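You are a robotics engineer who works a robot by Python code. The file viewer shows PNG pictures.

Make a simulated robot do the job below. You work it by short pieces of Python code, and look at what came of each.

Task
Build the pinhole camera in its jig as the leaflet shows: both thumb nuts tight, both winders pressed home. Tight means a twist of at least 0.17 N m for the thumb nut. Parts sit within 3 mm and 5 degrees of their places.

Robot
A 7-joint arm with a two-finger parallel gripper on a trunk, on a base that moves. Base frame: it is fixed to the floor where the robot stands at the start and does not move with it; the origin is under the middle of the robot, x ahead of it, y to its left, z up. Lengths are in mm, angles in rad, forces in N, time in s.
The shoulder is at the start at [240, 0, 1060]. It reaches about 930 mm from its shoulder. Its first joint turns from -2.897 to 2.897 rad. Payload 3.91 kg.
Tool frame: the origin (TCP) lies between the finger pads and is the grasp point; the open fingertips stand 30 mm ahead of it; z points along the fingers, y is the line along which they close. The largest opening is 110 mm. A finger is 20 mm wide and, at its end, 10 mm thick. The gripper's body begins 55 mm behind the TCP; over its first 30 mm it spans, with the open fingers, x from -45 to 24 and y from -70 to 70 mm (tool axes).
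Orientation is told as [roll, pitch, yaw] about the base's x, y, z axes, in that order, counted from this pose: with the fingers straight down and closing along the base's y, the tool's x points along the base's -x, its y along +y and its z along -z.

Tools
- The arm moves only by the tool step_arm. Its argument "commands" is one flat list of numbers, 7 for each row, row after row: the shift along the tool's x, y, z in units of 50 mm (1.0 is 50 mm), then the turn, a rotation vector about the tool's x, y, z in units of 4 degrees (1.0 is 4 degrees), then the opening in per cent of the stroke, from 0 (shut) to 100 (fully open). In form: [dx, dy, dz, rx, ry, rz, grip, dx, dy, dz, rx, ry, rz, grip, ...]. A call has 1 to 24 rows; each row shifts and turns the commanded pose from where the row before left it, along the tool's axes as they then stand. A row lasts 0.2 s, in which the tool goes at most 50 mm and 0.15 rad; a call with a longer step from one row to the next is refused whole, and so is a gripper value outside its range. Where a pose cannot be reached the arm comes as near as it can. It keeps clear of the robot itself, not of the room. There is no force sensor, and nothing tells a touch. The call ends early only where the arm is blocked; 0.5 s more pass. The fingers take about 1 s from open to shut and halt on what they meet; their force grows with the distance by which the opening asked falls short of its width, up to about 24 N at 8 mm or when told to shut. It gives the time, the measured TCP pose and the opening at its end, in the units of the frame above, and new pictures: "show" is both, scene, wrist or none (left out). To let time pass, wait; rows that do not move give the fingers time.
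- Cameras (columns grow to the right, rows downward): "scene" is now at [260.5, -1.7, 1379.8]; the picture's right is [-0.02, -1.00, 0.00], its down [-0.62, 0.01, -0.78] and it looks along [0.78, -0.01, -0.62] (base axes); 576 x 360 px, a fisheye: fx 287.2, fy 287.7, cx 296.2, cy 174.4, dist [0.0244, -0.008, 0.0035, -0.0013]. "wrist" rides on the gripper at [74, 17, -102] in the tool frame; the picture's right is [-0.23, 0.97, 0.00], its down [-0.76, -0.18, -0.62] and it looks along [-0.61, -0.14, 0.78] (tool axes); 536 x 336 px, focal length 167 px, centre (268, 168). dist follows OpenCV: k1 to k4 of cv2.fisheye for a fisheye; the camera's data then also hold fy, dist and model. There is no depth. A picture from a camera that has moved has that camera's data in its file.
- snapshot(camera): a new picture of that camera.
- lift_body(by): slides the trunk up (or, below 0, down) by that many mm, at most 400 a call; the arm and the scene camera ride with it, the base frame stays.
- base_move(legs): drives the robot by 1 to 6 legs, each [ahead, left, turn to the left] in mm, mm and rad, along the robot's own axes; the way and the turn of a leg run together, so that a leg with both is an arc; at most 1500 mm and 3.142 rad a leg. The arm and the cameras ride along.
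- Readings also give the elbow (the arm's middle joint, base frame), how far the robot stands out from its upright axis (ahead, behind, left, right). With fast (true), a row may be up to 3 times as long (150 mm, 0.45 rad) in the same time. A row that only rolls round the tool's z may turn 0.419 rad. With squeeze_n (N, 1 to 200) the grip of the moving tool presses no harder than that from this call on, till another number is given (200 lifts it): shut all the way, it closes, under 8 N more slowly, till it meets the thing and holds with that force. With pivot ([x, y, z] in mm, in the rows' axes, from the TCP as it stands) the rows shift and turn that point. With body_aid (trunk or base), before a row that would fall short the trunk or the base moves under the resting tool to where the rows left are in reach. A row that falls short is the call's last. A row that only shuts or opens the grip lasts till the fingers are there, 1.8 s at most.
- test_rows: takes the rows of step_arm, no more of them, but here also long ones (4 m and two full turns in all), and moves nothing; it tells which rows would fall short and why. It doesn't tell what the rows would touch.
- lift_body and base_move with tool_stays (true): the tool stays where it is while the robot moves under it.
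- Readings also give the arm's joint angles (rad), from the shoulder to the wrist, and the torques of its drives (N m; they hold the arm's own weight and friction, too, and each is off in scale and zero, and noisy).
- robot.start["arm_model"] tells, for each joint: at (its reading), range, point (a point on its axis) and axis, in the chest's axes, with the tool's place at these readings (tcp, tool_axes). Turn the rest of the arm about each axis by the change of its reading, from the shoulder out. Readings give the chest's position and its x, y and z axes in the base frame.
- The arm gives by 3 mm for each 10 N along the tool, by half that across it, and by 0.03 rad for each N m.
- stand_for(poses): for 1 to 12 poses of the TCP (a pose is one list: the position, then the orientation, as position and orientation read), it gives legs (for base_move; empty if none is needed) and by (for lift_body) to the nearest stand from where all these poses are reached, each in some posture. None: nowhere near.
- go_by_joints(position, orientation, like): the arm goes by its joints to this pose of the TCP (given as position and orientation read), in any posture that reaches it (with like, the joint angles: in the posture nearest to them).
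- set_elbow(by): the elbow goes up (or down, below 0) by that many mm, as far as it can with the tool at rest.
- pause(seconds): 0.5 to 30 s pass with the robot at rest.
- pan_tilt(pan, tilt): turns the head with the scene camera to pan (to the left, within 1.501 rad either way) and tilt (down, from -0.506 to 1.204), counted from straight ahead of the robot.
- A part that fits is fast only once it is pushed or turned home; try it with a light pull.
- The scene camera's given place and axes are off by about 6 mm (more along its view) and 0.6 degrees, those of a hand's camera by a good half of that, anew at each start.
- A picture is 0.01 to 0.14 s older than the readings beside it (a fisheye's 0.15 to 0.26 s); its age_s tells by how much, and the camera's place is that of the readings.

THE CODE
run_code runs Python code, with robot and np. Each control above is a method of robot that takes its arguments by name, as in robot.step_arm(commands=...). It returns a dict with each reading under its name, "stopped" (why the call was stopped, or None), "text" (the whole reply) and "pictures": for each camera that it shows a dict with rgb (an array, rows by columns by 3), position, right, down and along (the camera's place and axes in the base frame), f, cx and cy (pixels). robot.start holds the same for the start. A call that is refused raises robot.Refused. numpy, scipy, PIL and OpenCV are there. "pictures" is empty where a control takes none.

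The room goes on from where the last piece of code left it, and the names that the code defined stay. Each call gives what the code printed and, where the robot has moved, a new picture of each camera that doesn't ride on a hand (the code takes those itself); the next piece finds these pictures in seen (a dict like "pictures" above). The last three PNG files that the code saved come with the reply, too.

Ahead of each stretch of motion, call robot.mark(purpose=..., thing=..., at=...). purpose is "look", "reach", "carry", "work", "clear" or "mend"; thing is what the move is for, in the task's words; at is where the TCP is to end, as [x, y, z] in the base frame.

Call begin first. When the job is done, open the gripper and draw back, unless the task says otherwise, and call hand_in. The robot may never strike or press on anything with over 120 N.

Request:
begin()

```text
The code runs in /workdir/runs/start0.
clock: 0.0
position: [458.9, 143.5, 1107.8]
orientation: [0.002, -0.001, -0.001]
finger_gap: 109.9
joint angles: [0.695, 1.885, -0.859, 2.283, -0.845, 1.84, -1.332]
joint torques: [-0.6, 10.51, 5.43, -4.65, -0.12, -0.01, 0.03]
elbow: [514.2, -191.8, 1190.6]
trunk travel left (down, up): [-575.0, 107.0]
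robot x, y, heading: [0.7, -2.6, -0.003]
stands out: [588.0, 340.0, 340.0, 340.0]
chest position: [139.9, 0.5, 1060.3]
chest axes: [[1.0, 0.0, 0.0], [0.0, 1.0, 0.0], [0.0, 0.0, 1.0]]
head pan, tilt: [-0.019, 0.672]
at 0 s; pictures: scene
```

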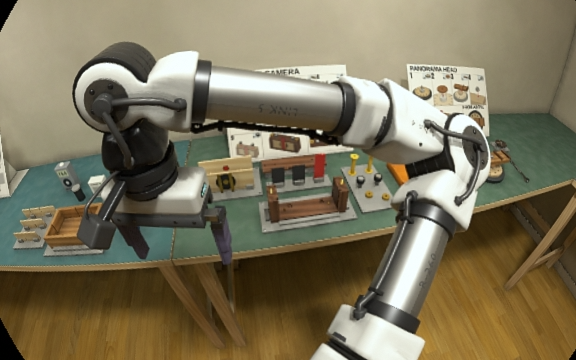

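```python
import numpy as np, cv2, json
from PIL import Image
print({k:(v if k not in('pictures',) else None) for k,v in robot.start.items()})
s=robot.snapshot(camera='scene'); print(s.keys())
print({k:v for k,v in s['pictures']['scene'].items() if k!='rgb'})
w=robot.snapshot(camera='wrist')
print({k:v for k,v in w['pictures']['wrist'].items() if k!='rgb'})
def save(p,name,sc=3,box=None):
    im=Image.fromarray(np.asarray(p['rgb']).astype(np.uint8))
    if box: im=im.crop(box)
    im.resize((int(im.width*sc),int(im.height*sc)),Image.LANCZOS).save(name)
save(s['pictures']['scene'],'s.png',3)
save(w['pictures']['wrist'],'w.png',3)
```

```text
{'stopped': None, 'text': 'clock: 0.0\nposition: [458.9, 143.5, 1107.8]\norientation: [0.002, -0.001, -0.001]\nfinger_gap: 109.9\njoint angles: [0.695, 1.885, -0.859, 2.283, -0.845, 1.84, -1.332]\njoint torques: [-0.6, 10.51, 5.43, -4.65, -0.12, -0.01, 0.03]\nelbow: [514.2, -191.8, 1190.6]\ntrunk travel left (down, up): [-575.0, 107.0]\nrobot x, y, heading: [0.7, -2.6, -0.003]\nstands out: [588.0, 340.0, 340.0, 340.0]\nchest position: [139.9, 0.5, 1060.3]\nchest axes: [[1.0, 0.0, 0.0], [0.0, 1.0, 0.0], [0.0, 0.0, 1.0]]\nhead pan, tilt: [-0.019, 0.672]', 'clock': 0.0, 'position': [458.9, 143.5, 1107.8], 'orientation': [0.002, -0.001, -0.001], 'finger_gap': 109.9, 'joint angles': [0.695, 1.885, -0.859, 2.283, -0.845, 1.84, -1.332], 'joint torques': [-0.6, 10.51, 5.43, -4.65, -0.12, -0.01, 0.03], 'elbow': [514.2, -191.8, 1190.6], 'trunk travel left (down, up)': [-575.0, 107.0], 'robot x, y, heading': [0.7, -2.6, -0.003], 'stands out': [588.0, 340.0, 340.0, 340.0], 'chest position': [139.9, 0.5, 1060.3], 'chest axes': [[1.0, 0.0, 0.0], [0.0, 1.0, 0.0], [0.0, 0.0, 1.0]], 'head pan, tilt': [-0.019, 0.672], 'pictures': None, 'arm_model': {'at':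 [0.69464, 1.88583, -0.85888, 2.28202, -0.84491, 1.83958, -1.33099], 'range': [[-2.86234, 2.86234], [-1.15192, 2.16421], [-2.56563, 2.56563], [0.03491, 2.56563], [-2.86234, 2.86234], [-2.00713, 2.00713], [-3.00197, 3.00197]], 'point': [[100.0, 0.0, 100.0], [100.0, 0.0, 0.0], [178.9, -65.7, 33.5], [374.6, -194.0, 133.4], [375.5, -86.1, 186.9], [319.8, 143.1, 252.6], [319.8, 143.3, 182.6]], 'axis': [[0.0, 0.0, -1.0], [-0.6402, -0.7682, 0.0], [0.7305, -0.6087, 0.3098], [-0.5984, -0.3517, 0.7199], [-0.2274, 0.9361, 0.2683], [-0.9718, -0.2359, -0.0009], [0.0002, 0.003, -1.0]], 'slides': [False, False, False, False, False, False, False], 'tcp': [319.8, 143.7, 47.6], 'tool_axes': [[-1.0, 0.0018, -0.0002], [0.0018, 1.0, 0.003], [0.0002, 0.003, -1.0]]}}
dict_keys(['stopped', 'text', 'taken', 'pictures'])
{'position': array([ 260.5,   -1.7, 1379.8]), 'right': array([-0.0187, -0.9998,  0.    ]), 'down': array([-0.6229,  0.0117, -0.7822]), 'along': array([ 0.7821, -0.0147, -0.623 ]), 'f': 287.2, 'cx': 296.2, 'cy': 174.4, 'fy': 287.7, 'dist': array([ 0.0244, -0.008 ,  0.0035, -0.0013]), 'model': 'fisheye', 'age_s': 0.214}
{'position': array([ 385.1,  161.3, 1210.7]), 'right': array([0.2295, 0.9733, 0.0026]), 'down': array([ 0.7611, -0.1811,  0.6229]), 'along': array([ 0.6067, -0.141 , -0.7824]), 'f': 166.8, 'cx': 268.0, 'cy': 168.0, 'age_s': 0.04}
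at 0 s; pictures: s.png, w.png
```

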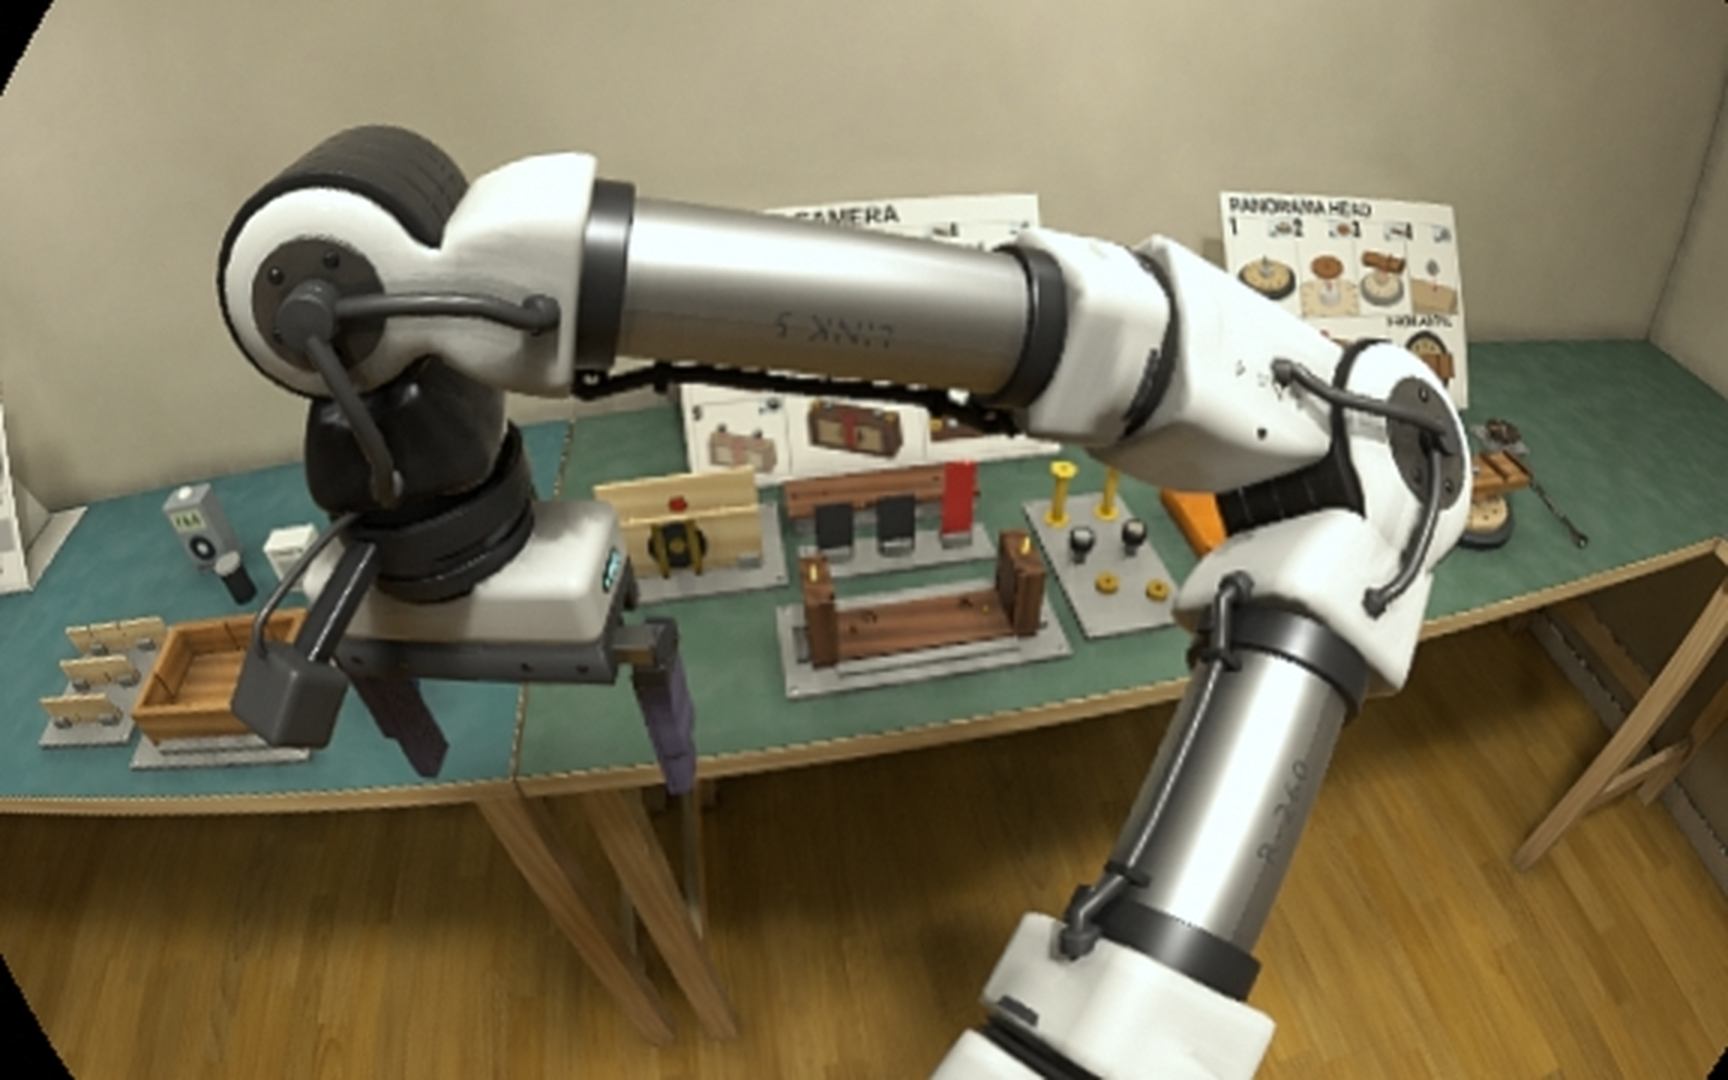

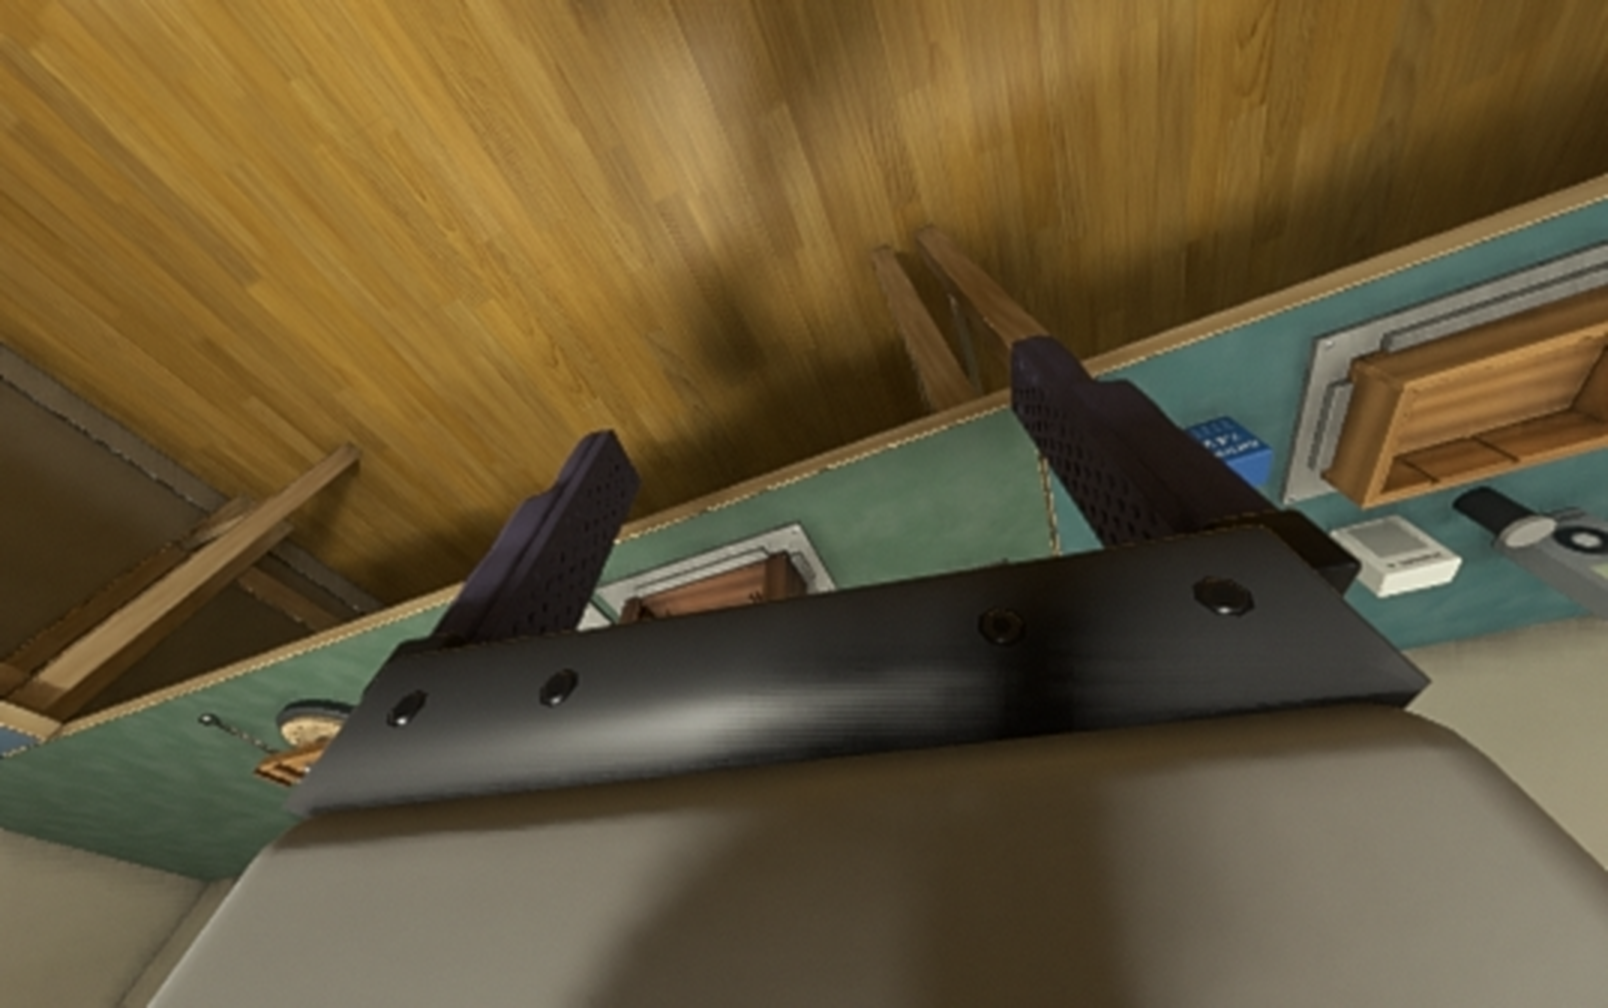

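```python
from scipy.spatial.transform import Rotation as Rot
S0=s['pictures']['scene']; W0=w['pictures']['wrist']
def ray(p,u,v):
    x=(u-p['cx'])/p['f']; y=(v-p['cy'])/p.get('fy',p['f'])
    if p.get('model')=='fisheye':
        rd=np.hypot(x,y); th=rd; k=p['dist']
        for _ in range(20):
            th=rd/(1+k[0]*th**2+k[1]*th**4+k[2]*th**6+k[3]*th**8)
        sc=np.tan(th)/rd if rd>1e-9 else 1
        x*=sc;y*=sc
    d=x*np.array(p['right'])+y*np.array(p['down'])+np.array(p['along'])
    return d/np.linalg.norm(d)
def proj(p,X):
    X=np.atleast_2d(np.array(X,float))-np.array(p['position'])
    x=X@np.array(p['right']);y=X@np.array(p['down']);z=X@np.array(p['along'])
    if p.get('model')=='fisheye':
        r=np.hypot(x,y); th=np.arctan2(r,z);k=p['dist']
        rd=th*(1+k[0]*th**2+k[1]*th**4+k[2]*th**6+k[3]*th**8)
        a=x*rd/np.maximum(r,1e-9);b=y*rd/np.maximum(r,1e-9)
    else: a=x/z;b=y/z
    return np.stack([p['cx']+p['f']*a,p['cy']+p.get('fy',p['f'])*b],-1).squeeze()
def onz(p,u,v,z):
    d=ray(p,u,v);o=np.array(p['position']);return o+d*(z-o[2])/d[2]
def tri(obs):
    A=np.zeros((3,3));b=np.zeros(3)
    for p,u,v in obs:
        d=ray(p,u,v);M=np.eye(3)-np.outer(d,d);A+=M;b+=M@np.array(p['position'])
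    X=np.linalg.solve(A,b)
    return X,[np.round(proj(p,X)-[u,v],1) for p,u,v in obs]
def save(p,name,sc=3,box=None):
    im=Image.fromarray(np.asarray(p['rgb']).astype(np.uint8))
    if box: im=im.crop(box)
    im.resize((int(im.width*sc),int(im.height*sc)),Image.BICUBIC).save(name)
save(S0,'a.png',7,(190,110,420,245))
print(tri([(S0,789/3,697/3),(W0,797/3,524/3)]))
print(tri([(S0,517/3,776/3),(W0,1040/3,400/3)]))
print(tri([(S0,308/3,757/3),(W0,1315/3,340/3)]))
```

```text
(array([730.36335889,  74.46145484, 808.78860629]), [array([0. , 2.7]), array([0.4, 2.1])])
(array([703.63087311, 354.76014399, 708.17270943]), [array([-1.7,  3.1]), array([-1.1,  3.2])])
(array([ 428.08236473,  225.84955621, 1135.62007873]), [array([-2.4, -1.9]), array([-10.6,  -2. ])])
at 0 s; pictures: a.png
```

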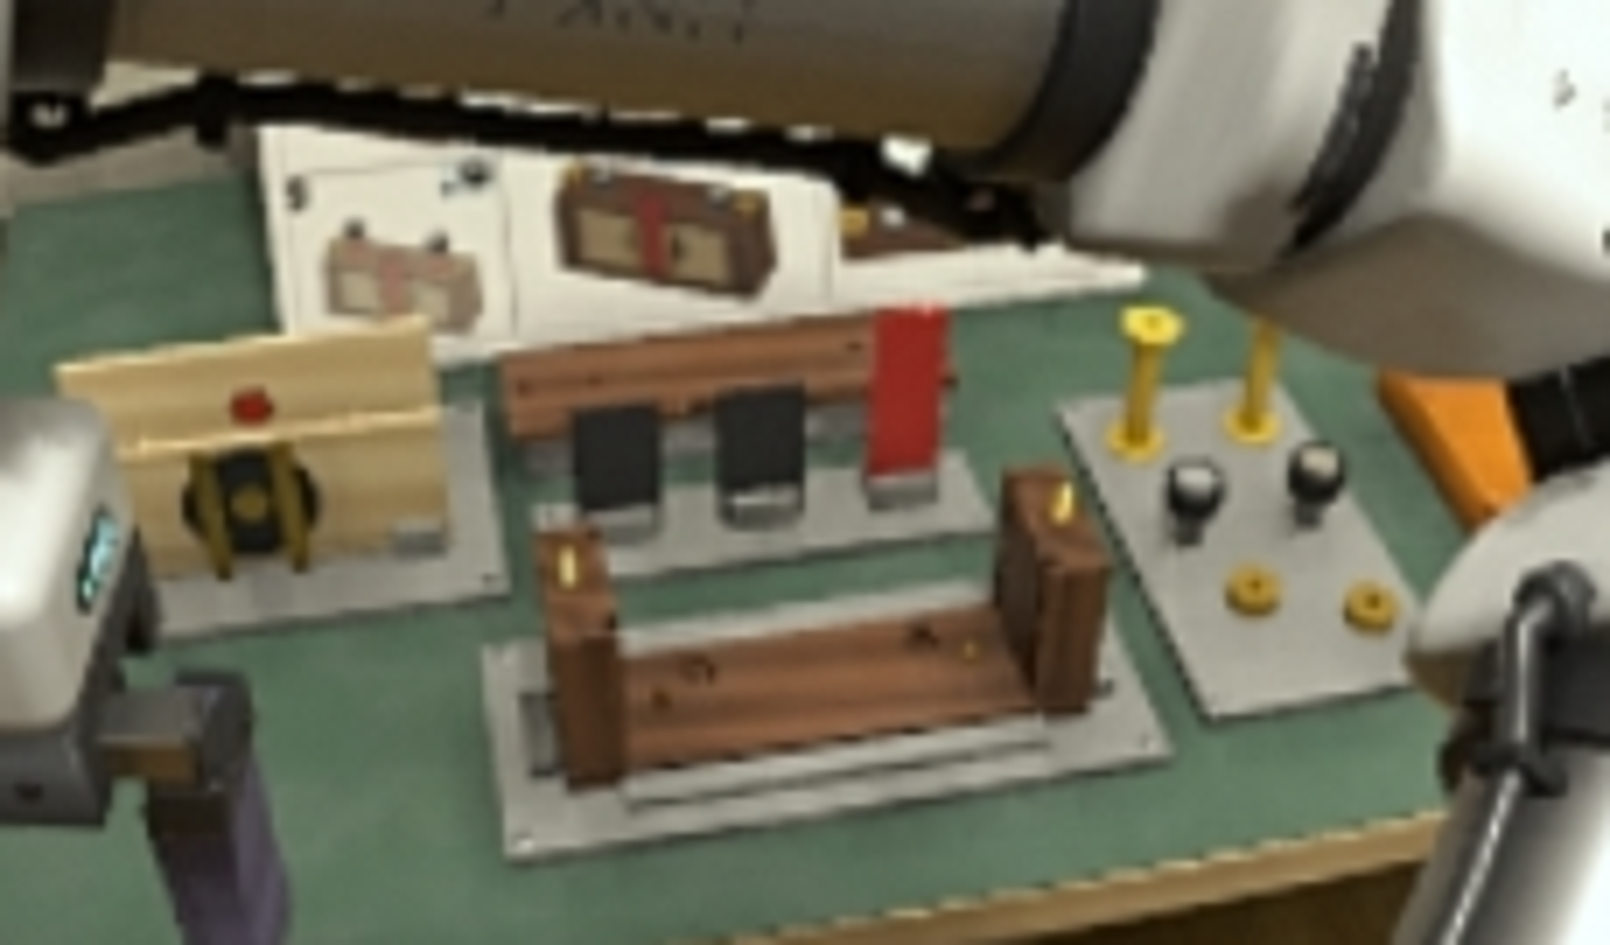

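```python
np.set_printoptions(precision=1,suppress=True,linewidth=160)
def c7(u,v): return (190+u/7-0.5,110+v/7-0.5)
for z in (740,780,820):
    print('z',z)
    for n,(u,v) in dict(jigFL=c7(507,860),jigFR=c7(1172,752),jigBL=c7(483,648),edgeL=(517/3,776/3),edgeR=(1180/3,682/3),leafBR=c7(1145,280),leafBL=c7(450,362),trayFL=c7(1210,716),trayBL=c7(1057,408),panFR=c7(508,592)).items():
        print('  ',n,onz(S0,u,v,z))
    print('  W jigFL',onz(W0,797/3,524/3,z),'edge seam',onz(W0,1040/3,400/3,z), onz(W0,620/3,540/3,z))
save(W0,'b.png',6,(170,110,440,230))
```

```text
z 740
   jigFL [796.9  87.4 740. ]
   jigFR [ 851.1 -199.2  740. ]
   jigBL [923.5 107.  740. ]
   edgeL [693.6 335.7 740. ]
   edgeR [ 802.2 -305.1  740. ]
   leafBR [1222.  -251.7  740. ]
   leafBL [1147.5  143.9  740. ]
   trayFL [ 872.2 -220.5  740. ]
   trayBL [1099.9 -181.9  740. ]
   panFR [961.5  98.1 740. ]
  W jigFL [779.   60.7 740. ] edge seam [672.9 345.1 740. ] [ 752.9 -165.   740. ]
z 780
   jigFL [763.4  81.8 780. ]
   jigFR [ 814.1 -186.9  780. ]
   jigBL [882.  100.2 780. ]
   edgeL [666.5 314.6 780. ]
   edgeR [ 768.4 -286.1  780. ]
   leafBR [1161.9 -236.1  780. ]
   leafBL [1092.1  134.8  780. ]
   trayFL [ 833.9 -206.8  780. ]
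   trayBL [1047.5 -170.6  780. ]
   panFR [917.6  91.9 780. ]
  W jigFL [745.5  69.3 780. ] edge seam [648.4 329.5 780. ] [ 721.6 -137.2  780. ]
z 820
   jigFL [729.8  76.2 820. ]
   jigFR [ 777.2 -174.5  820. ]
   jigBL [840.6  93.4 820. ]
   edgeL [639.5 293.5 820. ]
   edgeR [ 734.5 -267.2  820. ]
   leafBR [1101.8 -220.5  820. ]
   leafBL [1036.6  125.7  820. ]
   trayFL [ 795.7 -193.1  820. ]
   trayBL [ 995.  -159.4  820. ]
   panFR [873.8  85.7 820. ]
  W jigFL [712.   77.8 820. ] edge seam [624.  313.9 820. ] [ 690.4 -109.5  820. ]
at 0 s; pictures: b.png
```

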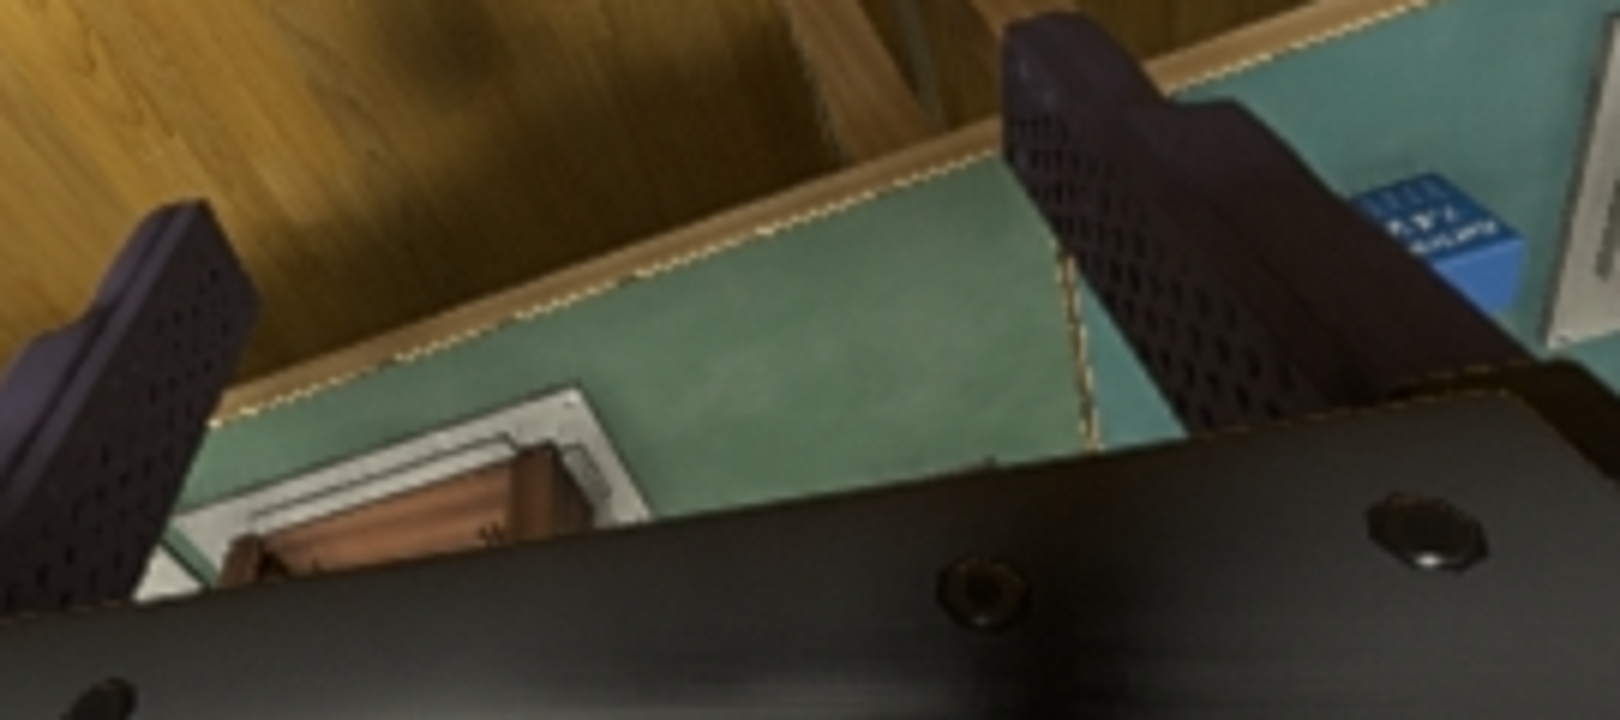

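```python
for n,(u,v) in dict(f1=(660/3,1040/3),f2=(725/3,1035/3),f3=(1520/3,865/3)).items(): print(n,onz(S0,u,v,0))
robot.mark(purpose='reach',thing='pinhole camera kit on the bench',at=[679,143,1108])
r=robot.base_move(legs=[[220,0,0]])
print(r['text'])
S1=robot.snapshot(camera='scene')['pictures']['scene']; W1=robot.snapshot(camera='wrist')['pictures']['wrist']
save(S1,'s.png',3); save(W1,'w.png',3)
```

```text
f1 [681.7 354.3   0. ]
f2 [697.5 249.5   0. ]
f3 [  861.9 -1289.5     0. ]
clock: 2.0
position: [680.0, 147.0, 1108.3]
orientation: [0.003, 0.0, 0.003]
finger_gap: 109.9
joint angles: [0.695, 1.885, -0.859, 2.283, -0.845, 1.84, -1.332]
joint torques: [-0.46, 10.57, 5.45, -4.61, -0.11, -0.01, 0.03]
elbow: [735.8, -189.8, 1191.7]
trunk travel left (down, up): [-575.0, 107.0]
robot x, y, heading: [219.8, 0.9, 0.005]
stands out: [588.0, 340.0, 340.0, 340.0]
chest position: [359.2, 1.2, 1060.8]
chest axes: [[1.0, 0.0053, -0.0004], [-0.0053, 1.0, 0.0], [0.0004, 0.0, 1.0]]
head pan, tilt: [-0.019, 0.672]
at 2 s; pictures: scene, s.png, w.png
```

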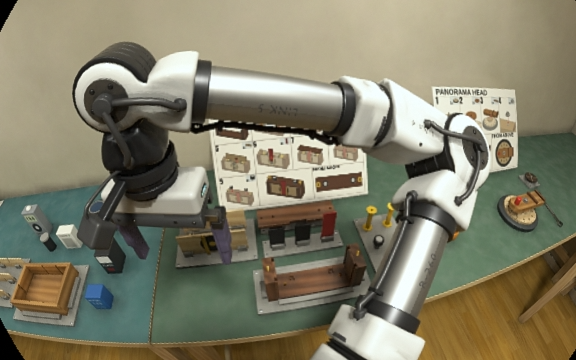

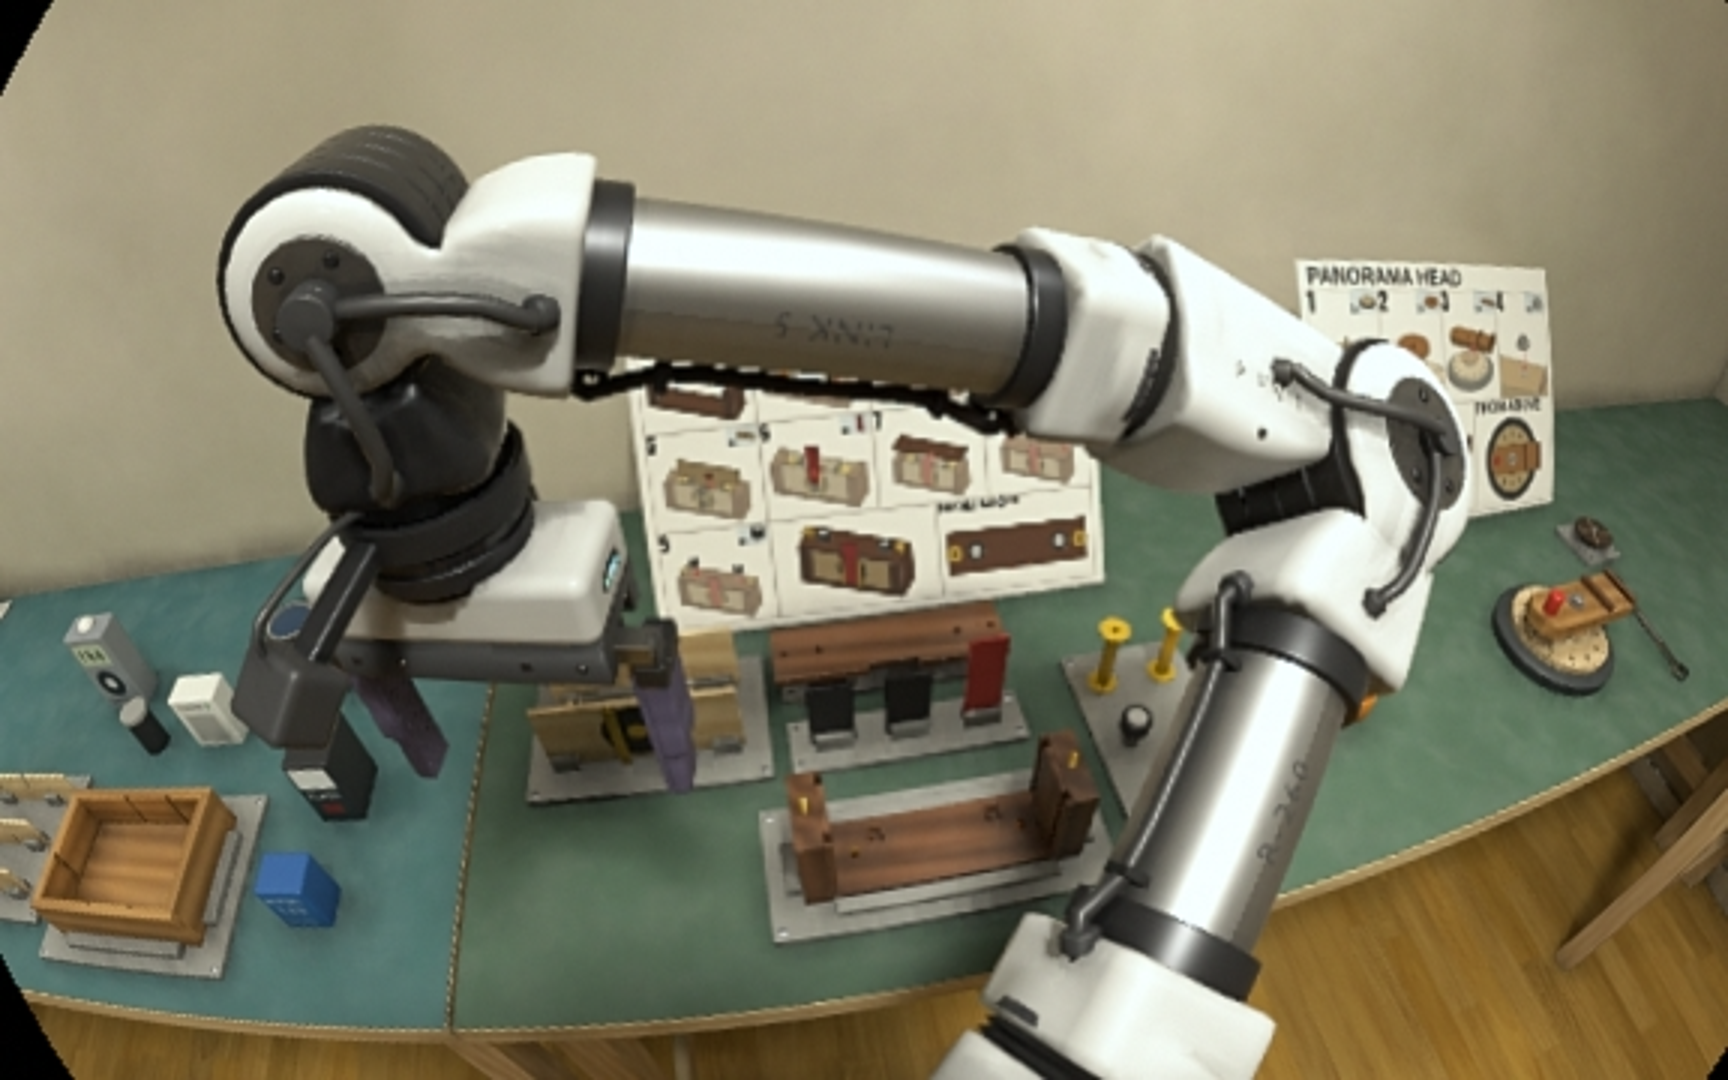

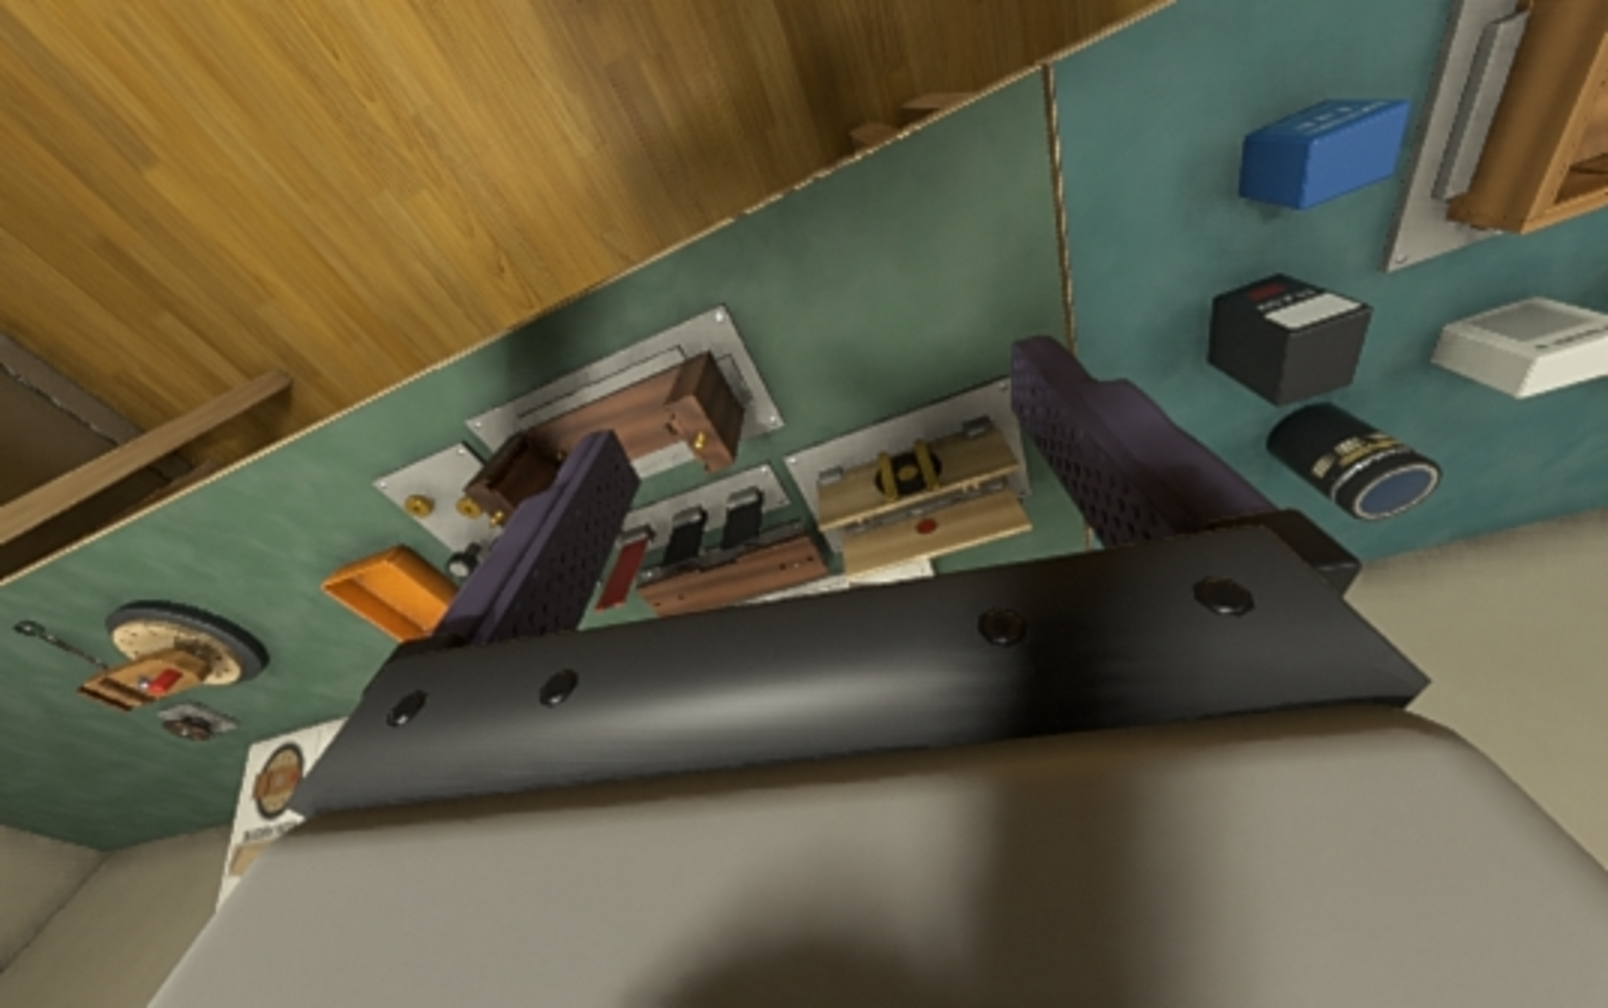

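```python
def t3(u,v): return ((u+.5)/3-.5,(v+.5)/3-.5)
def c7(u,v): return (190+(u+.5)/7-0.5,110+(v+.5)/7-0.5)
print('jigFL',tri([(S0,*c7(507,860)),(S1,*t3(776,943)),(W1,*t3(723,305)),(W0,*t3(797,524))]))
print('jigFL S',tri([(S0,*c7(507,860)),(S1,*t3(776,943))]))
print('jigFL W',tri([(W1,*t3(723,305)),(W0,*t3(797,524))]))
print('jigBL',tri([(S0,*c7(483,648)),(S1,*t3(759,812)),(W1,*t3(783,426))]))
print('panFR',tri([(S0,*c7(508,592)),(S1,*t3(773,776)),(W1,*t3(785,457))]))
print('leafBR',tri([(S0,*c7(1145,280)),(S1,*t3(1104,581))]))
print('seam',tri([(S0,*t3(517,776)),(S1,*t3(451,1030)),(W1,*t3(1047,65))]))
print('studL',tri([(S0,*c7(568,548)),(S1,*t3(803,799)),(W1,*t3(703,447))]))
print('studR',tri([(S0,*c7(1067,483)),(S1,*t3(1075,753))]))
print('pano TL',tri([(S0,*t3(1220,192)),(S1,*t3(1297,260))]))
save(S1,'a.png',8,(200,110,380,220))
save(S1,'b.png',8,(230,190,410,320))
```

```text
jigFL (array([712.6,  76.1, 828.8]), [array([-0.7,  3. ]), array([-1.7,  4.5]), array([-0.3,  4.9]), array([-0.2,  2.4])])
jigFL S (array([723.7,  74.2, 826.9]), [array([0.4, 0. ]), array([-0.4, -0. ])])
jigFL W (array([702.4,  79.8, 829.6]), [array([-0.2,  0.1]), array([ 0.2, -0.1])])
jigBL (array([816.9,  93.1, 837.6]), [array([-1.2,  1.3]), array([-1. ,  2.7]), array([-1.3,  4.1])])
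panFR (array([851.4,  85.9, 834.1]), [array([-1.1,  1.6]), array([-1.1,  2.7]), array([-1.3,  4.3])])
leafBR (array([1065.4, -210.3,  843.6]), [array([-0.3,  0.1]), array([ 0.4, -0.1])])
seam (array([623.6, 285.8, 848.1]), [array([-2. , -0.9]), array([-3.4,  2.9]), array([-7.3,  7.4])])
studL (array([772.1,  51.9, 926.2]), [array([-1.,  2.]), array([-1.3,  2.6]), array([-1.5,  5.1])])
studR (array([ 807.5, -125.3,  928.8]), [array([-0.4,  0.1]), array([ 0.5, -0.1])])
pano TL (array([1263.9, -428.3, 1097.4]), [array([-0.3,  0.3]), array([ 0.3, -0.3])])
at 2 s; pictures: a.png, b.png
```

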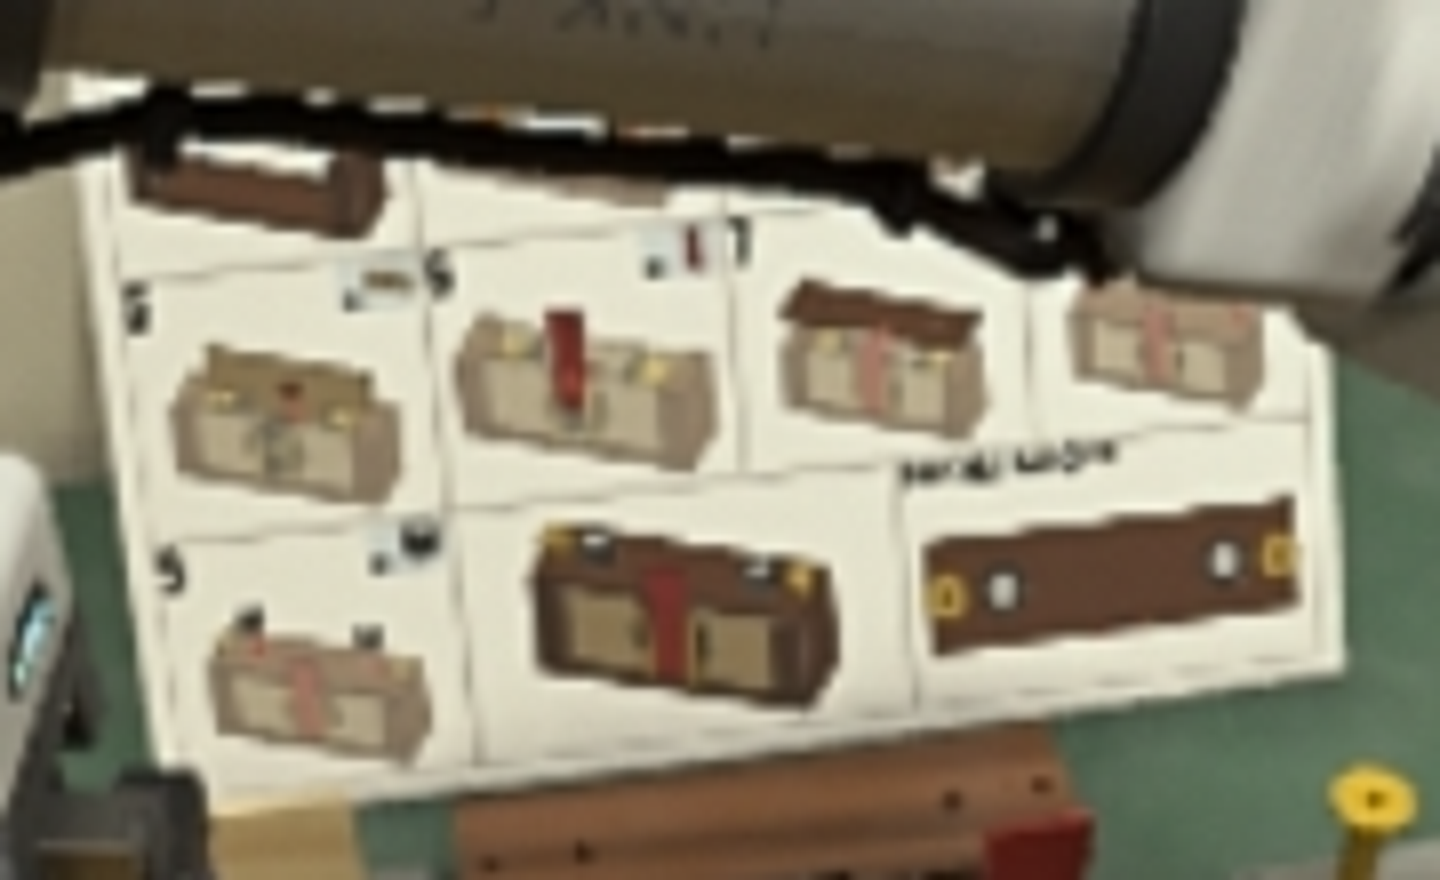

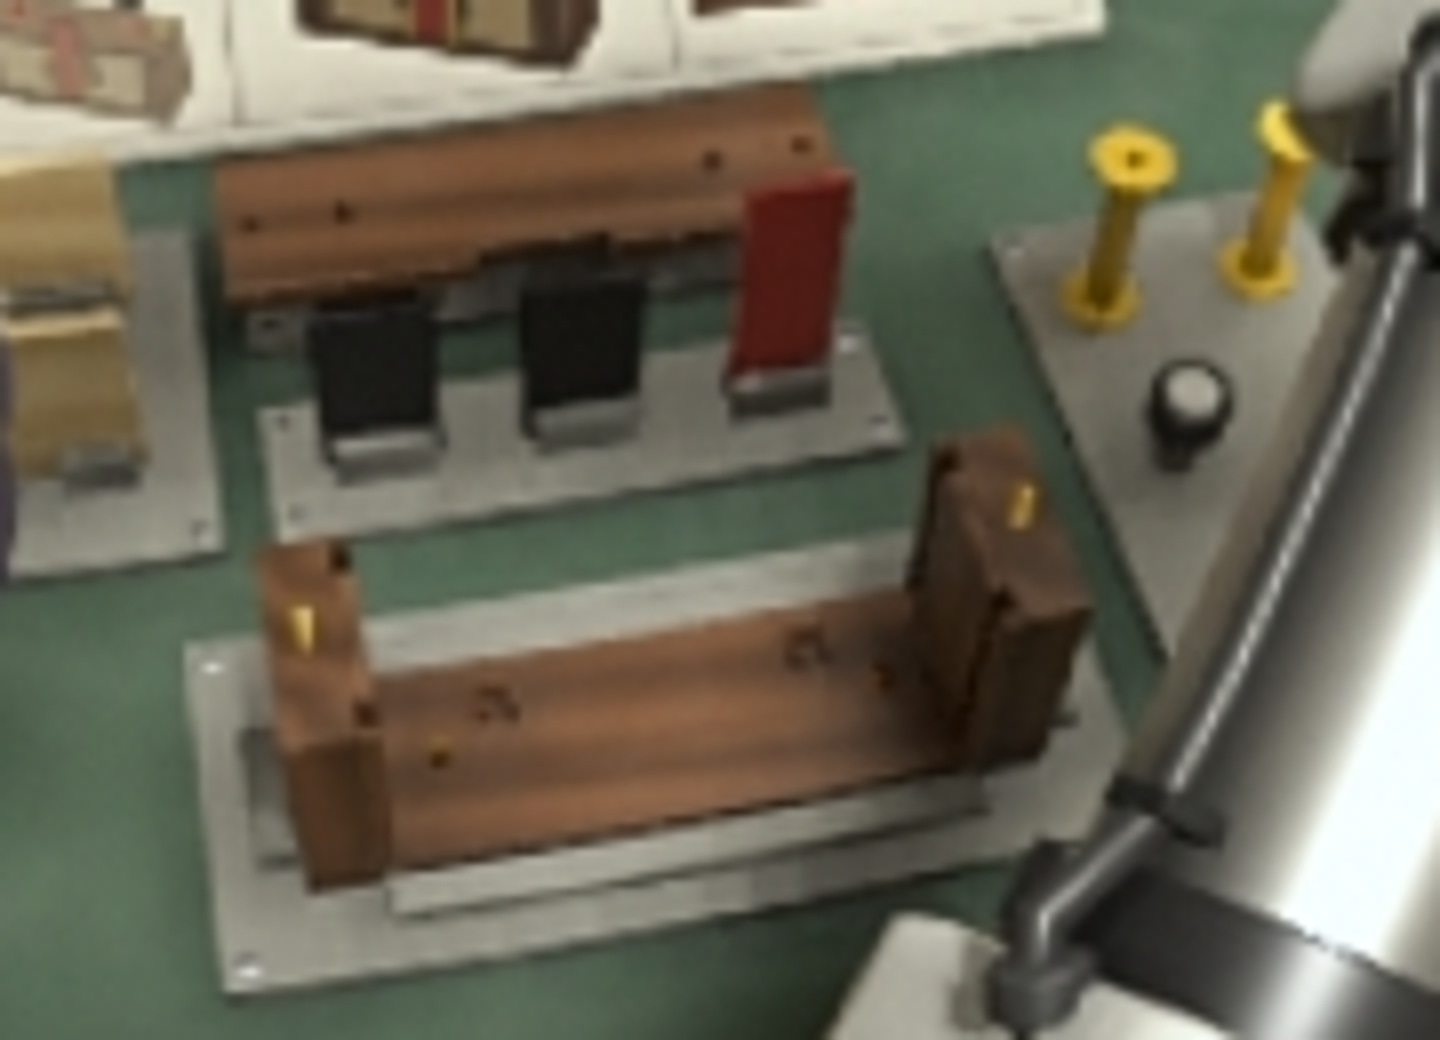

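```python
R0=np.diag([-1.,1,-1])
def RM(rpy): return Rot.from_euler('xyz',rpy).as_matrix()@R0
def RPY(R): return Rot.from_matrix(R@R0).as_euler('xyz')
# wrist camera in the tool frame
Rt=RM(r['orientation']); Pt=np.array(r['position'])
CW_p=Rt.T@(W1['position']-Pt); CW_R=Rt.T@np.stack([W1['right'],W1['down'],W1['along']],1)
print(CW_p, np.round(CW_R,4).tolist())
def wcam(P,R):
    A=R@CW_R; return dict(position=np.array(P)+R@CW_p,right=A[:,0],down=A[:,1],along=A[:,2],f=166.8,cx=268.,cy=168.)
BR=onz(S1,*t3(1104,581),832); BL=onz(S1,*t3(662,640),832); print(BR,BL)
e=(BL-BR)/np.linalg.norm(BL-BR); d=ray(S0,*t3(1037,195)); t=((BR-S0['position'])@e)/(d@e); print('TR by y',S0['position']+t*d)
for t in (900,950,1000): print(S0['position']+t*d)
# right edge from two planes
def plane(p,a,b): n=np.cross(ray(p,*a),ray(p,*b)); return n/np.linalg.norm(n)
n1=plane(S1,t3(1104,581),t3(1098,470)); t=((S1['position']-S0['position'])@n1)/(d@n1); print('TR by plane',S0['position']+t*d)
print('cell corner', tri([(S0,*c7(285,170)),(S1,200+145/8,110+542/8)]))
print('from above R nut', tri([(S0,*c7(850,218)),(S1,200+947/8,110+595/8)]))
```

```text
[  75.9   17.  -101.5] [[-0.2268, -0.7614, -0.6073], [0.9739, -0.1777, -0.141], [-0.0006, -0.6234, 0.7818]]
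[1077.6 -213.7  832. ] [1004.7  196.6  832. ]
TR by y [1220.1 -188.4 1093.4]
[1108.3 -166.6 1126.8]
[1155.4 -175.8 1112.7]
[1202.5 -184.9 1098.7]
TR by plane [1277.6 -199.5 1076.3]
cell corner (array([1036.2,  191.5,  928.1]), [array([0.1, 0. ]), array([-0., -0.])])
from above R nut (array([1060.3,  -65.9,  882.9]), [array([ 0.2, -0. ]), array([-0.3,  0. ])])
at 2 s; pictures: none, as the robot has not moved
```

```python
from scipy.spatial.transform import Slerp
ST=dict(P=np.array(r['position'],float),R=RM(r['orientation']),g=100.,last=r)
def mkrows(way,P=None,R=None,g=None,v=42,w=0.125):
    """way: list of dict(P,R,g,v,n). straight pieces from the commanded pose"""
    P=ST['P'].copy() if P is None else P; R=ST['R'].copy() if R is None else R; g=ST['g'] if g is None else g
    rows=[]
    for wp in way:
        P1=np.array(wp.get('P',P),float); R1=wp.get('R',R); g1=wp.get('g',g)
        rv=Rot.from_matrix(R.T@R1).as_rotvec()
        n=wp.get('n') or max(1,int(np.ceil(max(np.linalg.norm(P1-P)/wp.get('v',v),np.linalg.norm(rv)/wp.get('w',w))-1e-6)))
        dP=(P1-P)/n
        for i in range(n):
            rows.append(list(R.T@dP/50)+list(rv/n/np.radians(4))+[float(g1)])
            R=R@Rot.from_rotvec(rv/n).as_matrix()
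        P=P1;g=g1
    return rows,P,R,g
def flat(rows): return [float(x) for q in rows for x in q]
def rep(r):
    Pm=np.array(r['position']);Rm=RM(r['orientation'])
    print('t',r['clock'],'pos',Pm,'err',Pm-ST['P'],'rot err(mrad)',1000*Rot.from_matrix(Rm@ST['R'].T).as_rotvec(),'gap',r['finger_gap'],'stopped',r['stopped'])
    print('   q',r['joint angles'],'tau',r['joint torques'],'elbow',r['elbow'])
def go(way,quiet=False,**kw):
    rows,P,R,g=mkrows(way)
    for i in range(0,len(rows),24):
        r=robot.step_arm(commands=flat(rows[i:i+24]),**kw)
        if r['stopped']: print('STOPPED',r['text']); ST.update(P=np.array(r['position'],float),R=RM(r['orientation']),g=g,last=r); return r
    ST.update(P=P,R=R,g=g,last=r)
    if not quiet: rep(r)
    return r
def test(way):
    rows,P,R,g=mkrows(way); print(len(rows),'rows',robot.test_rows(commands=flat(rows[:24]))['text'])
PICS={}
def snap(name,cam='wrist'):
    p=dict(robot.snapshot(camera=cam)['pictures'][cam]); p['tcp']=np.array(ST['last']['position'],float); p['ori']=np.array(ST['last']['orientation']); p['cam']=cam
    p['gap']=ST['last']['finger_gap']; p['cmdP']=ST['P'].copy(); p['cmdR']=ST['R'].copy(); p['q']=ST['last']['joint angles']; PICS[name]=p; return p
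for n_,p_,c_ in (('S0',S0,'scene'),('S1',S1,'scene'),('W0',W0,'wrist'),('W1',W1,'wrist')): p_['cam']=c_; PICS[n_]=p_
Rl=RM([0,np.radians(-47),np.radians(17)]); cam=np.array([1153,10,1036])+215*np.array([-.87,-.153,.48]); Pl=cam-Rl@CW_p
print(Pl); c=wcam(Pl,Rl); TR=np.array([1220,-188,1093]); TL=TR+BL-BR
print(proj(c,[TL,TR,BL,BR,(TL*2+BL)/3,(TR*2+BR)/3]))
test([dict(P=Pl,R=Rl)])
```

```text
[1091.4   -2.3 1125.4]
[[ 424.8  120.9]
 [ 119.4  174. ]
 [ 533.7 -388.2]
 [-122.6 -234.2]
 [ 444.9   27.3]
 [  73.2   96.1]]
11 rows every row is in reach
at 2 s; pictures: scene
```

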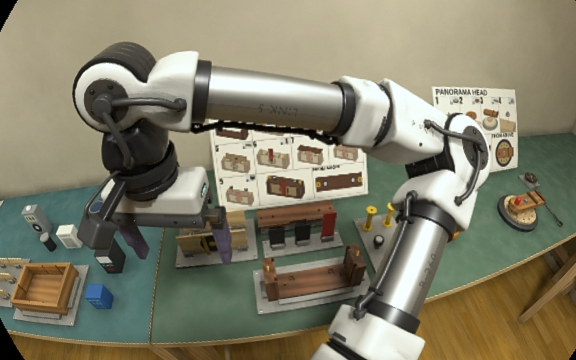

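```python
def show(p,name,sc=3,box=None,pts=None,lines=None):
    """wrist pictures are turned upright (180 deg) only if flip"""
    im=np.asarray(p['rgb']).astype(np.uint8)
    x0,y0,x1,y1=box or (0,0,im.shape[1],im.shape[0])
    big=cv2.resize(im[y0:y1,x0:x1],None,fx=sc,fy=sc,interpolation=cv2.INTER_CUBIC)
    f=lambda q:(int(round((q[0]-x0+.5)*sc-.5)),int(round((q[1]-y0+.5)*sc-.5)))
    for q in (pts if pts is not None else []): cv2.drawMarker(big,f(q),(0,255,255),cv2.MARKER_CROSS,9,1)
    for L in (lines or []):
        for a,b in zip(L[:-1],L[1:]): cv2.line(big,f(a),f(b),(0,255,255),1,cv2.LINE_AA)
    Image.fromarray(big).save(name)
def rectify(p,O,U,V,w,h,sc,name=None):
    """picture of the plane O+u*U+v*V (u right, v down), sc px/mm"""
    uu,vv=np.meshgrid((np.arange(int(w*sc))+.5)/sc,(np.arange(int(h*sc))+.5)/sc)
    X=np.array(O,float)+uu[...,None]*np.array(U)+vv[...,None]*np.array(V)
    q=proj(p,X.reshape(-1,3)).reshape(uu.shape+(2,)).astype(np.float32)
    out=cv2.remap(np.asarray(p['rgb']).astype(np.uint8),q[...,0],q[...,1],cv2.INTER_CUBIC)
    if name: Image.fromarray(out).save(name)
    return out
robot.mark(purpose='look',thing='leaflet',at=[float(x) for x in Pl])
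go([dict(P=[840,20,1085],R=RM([0,np.radians(-10),np.radians(12)]))]); snap('W2'); snap('S2','scene')
go([dict(P=[1000,5,1075],R=RM([0,np.radians(-36),np.radians(16)]))]); snap('W3')
show(PICS['W2'],'a.png'); show(PICS['W3'],'b.png')
```

```text
t 3.5 pos [ 839.4   19.6 1085.8] err [-0.6 -0.4  0.8] rot err(mrad) [-2.9  4.  -1.8] gap 109.9 stopped None
   q [1.108, 1.848, -1.047, 2.117, -1.187, 1.744, -2.22] tau [-0.41, 12.95, 7.19, -3.31, -0.35, -0.19, 0.08] elbow [642.7, -288.3, 1175.1]
t 4.8 pos [1000.1    3.  1075.9] err [ 0.1 -2.   0.9] rot err(mrad) [-5.1  3.   2.8] gap 109.9 stopped None
   q [1.054, 1.702, -1.168, 1.948, -1.677, 1.396, -2.485] tau [-0.1, 14.53, 8.79, -1.7, -0.59, -0.59, 0.11] elbow [663.6, -290.8, 1121.2]
at 5 s; pictures: scene, a.png, b.png
```

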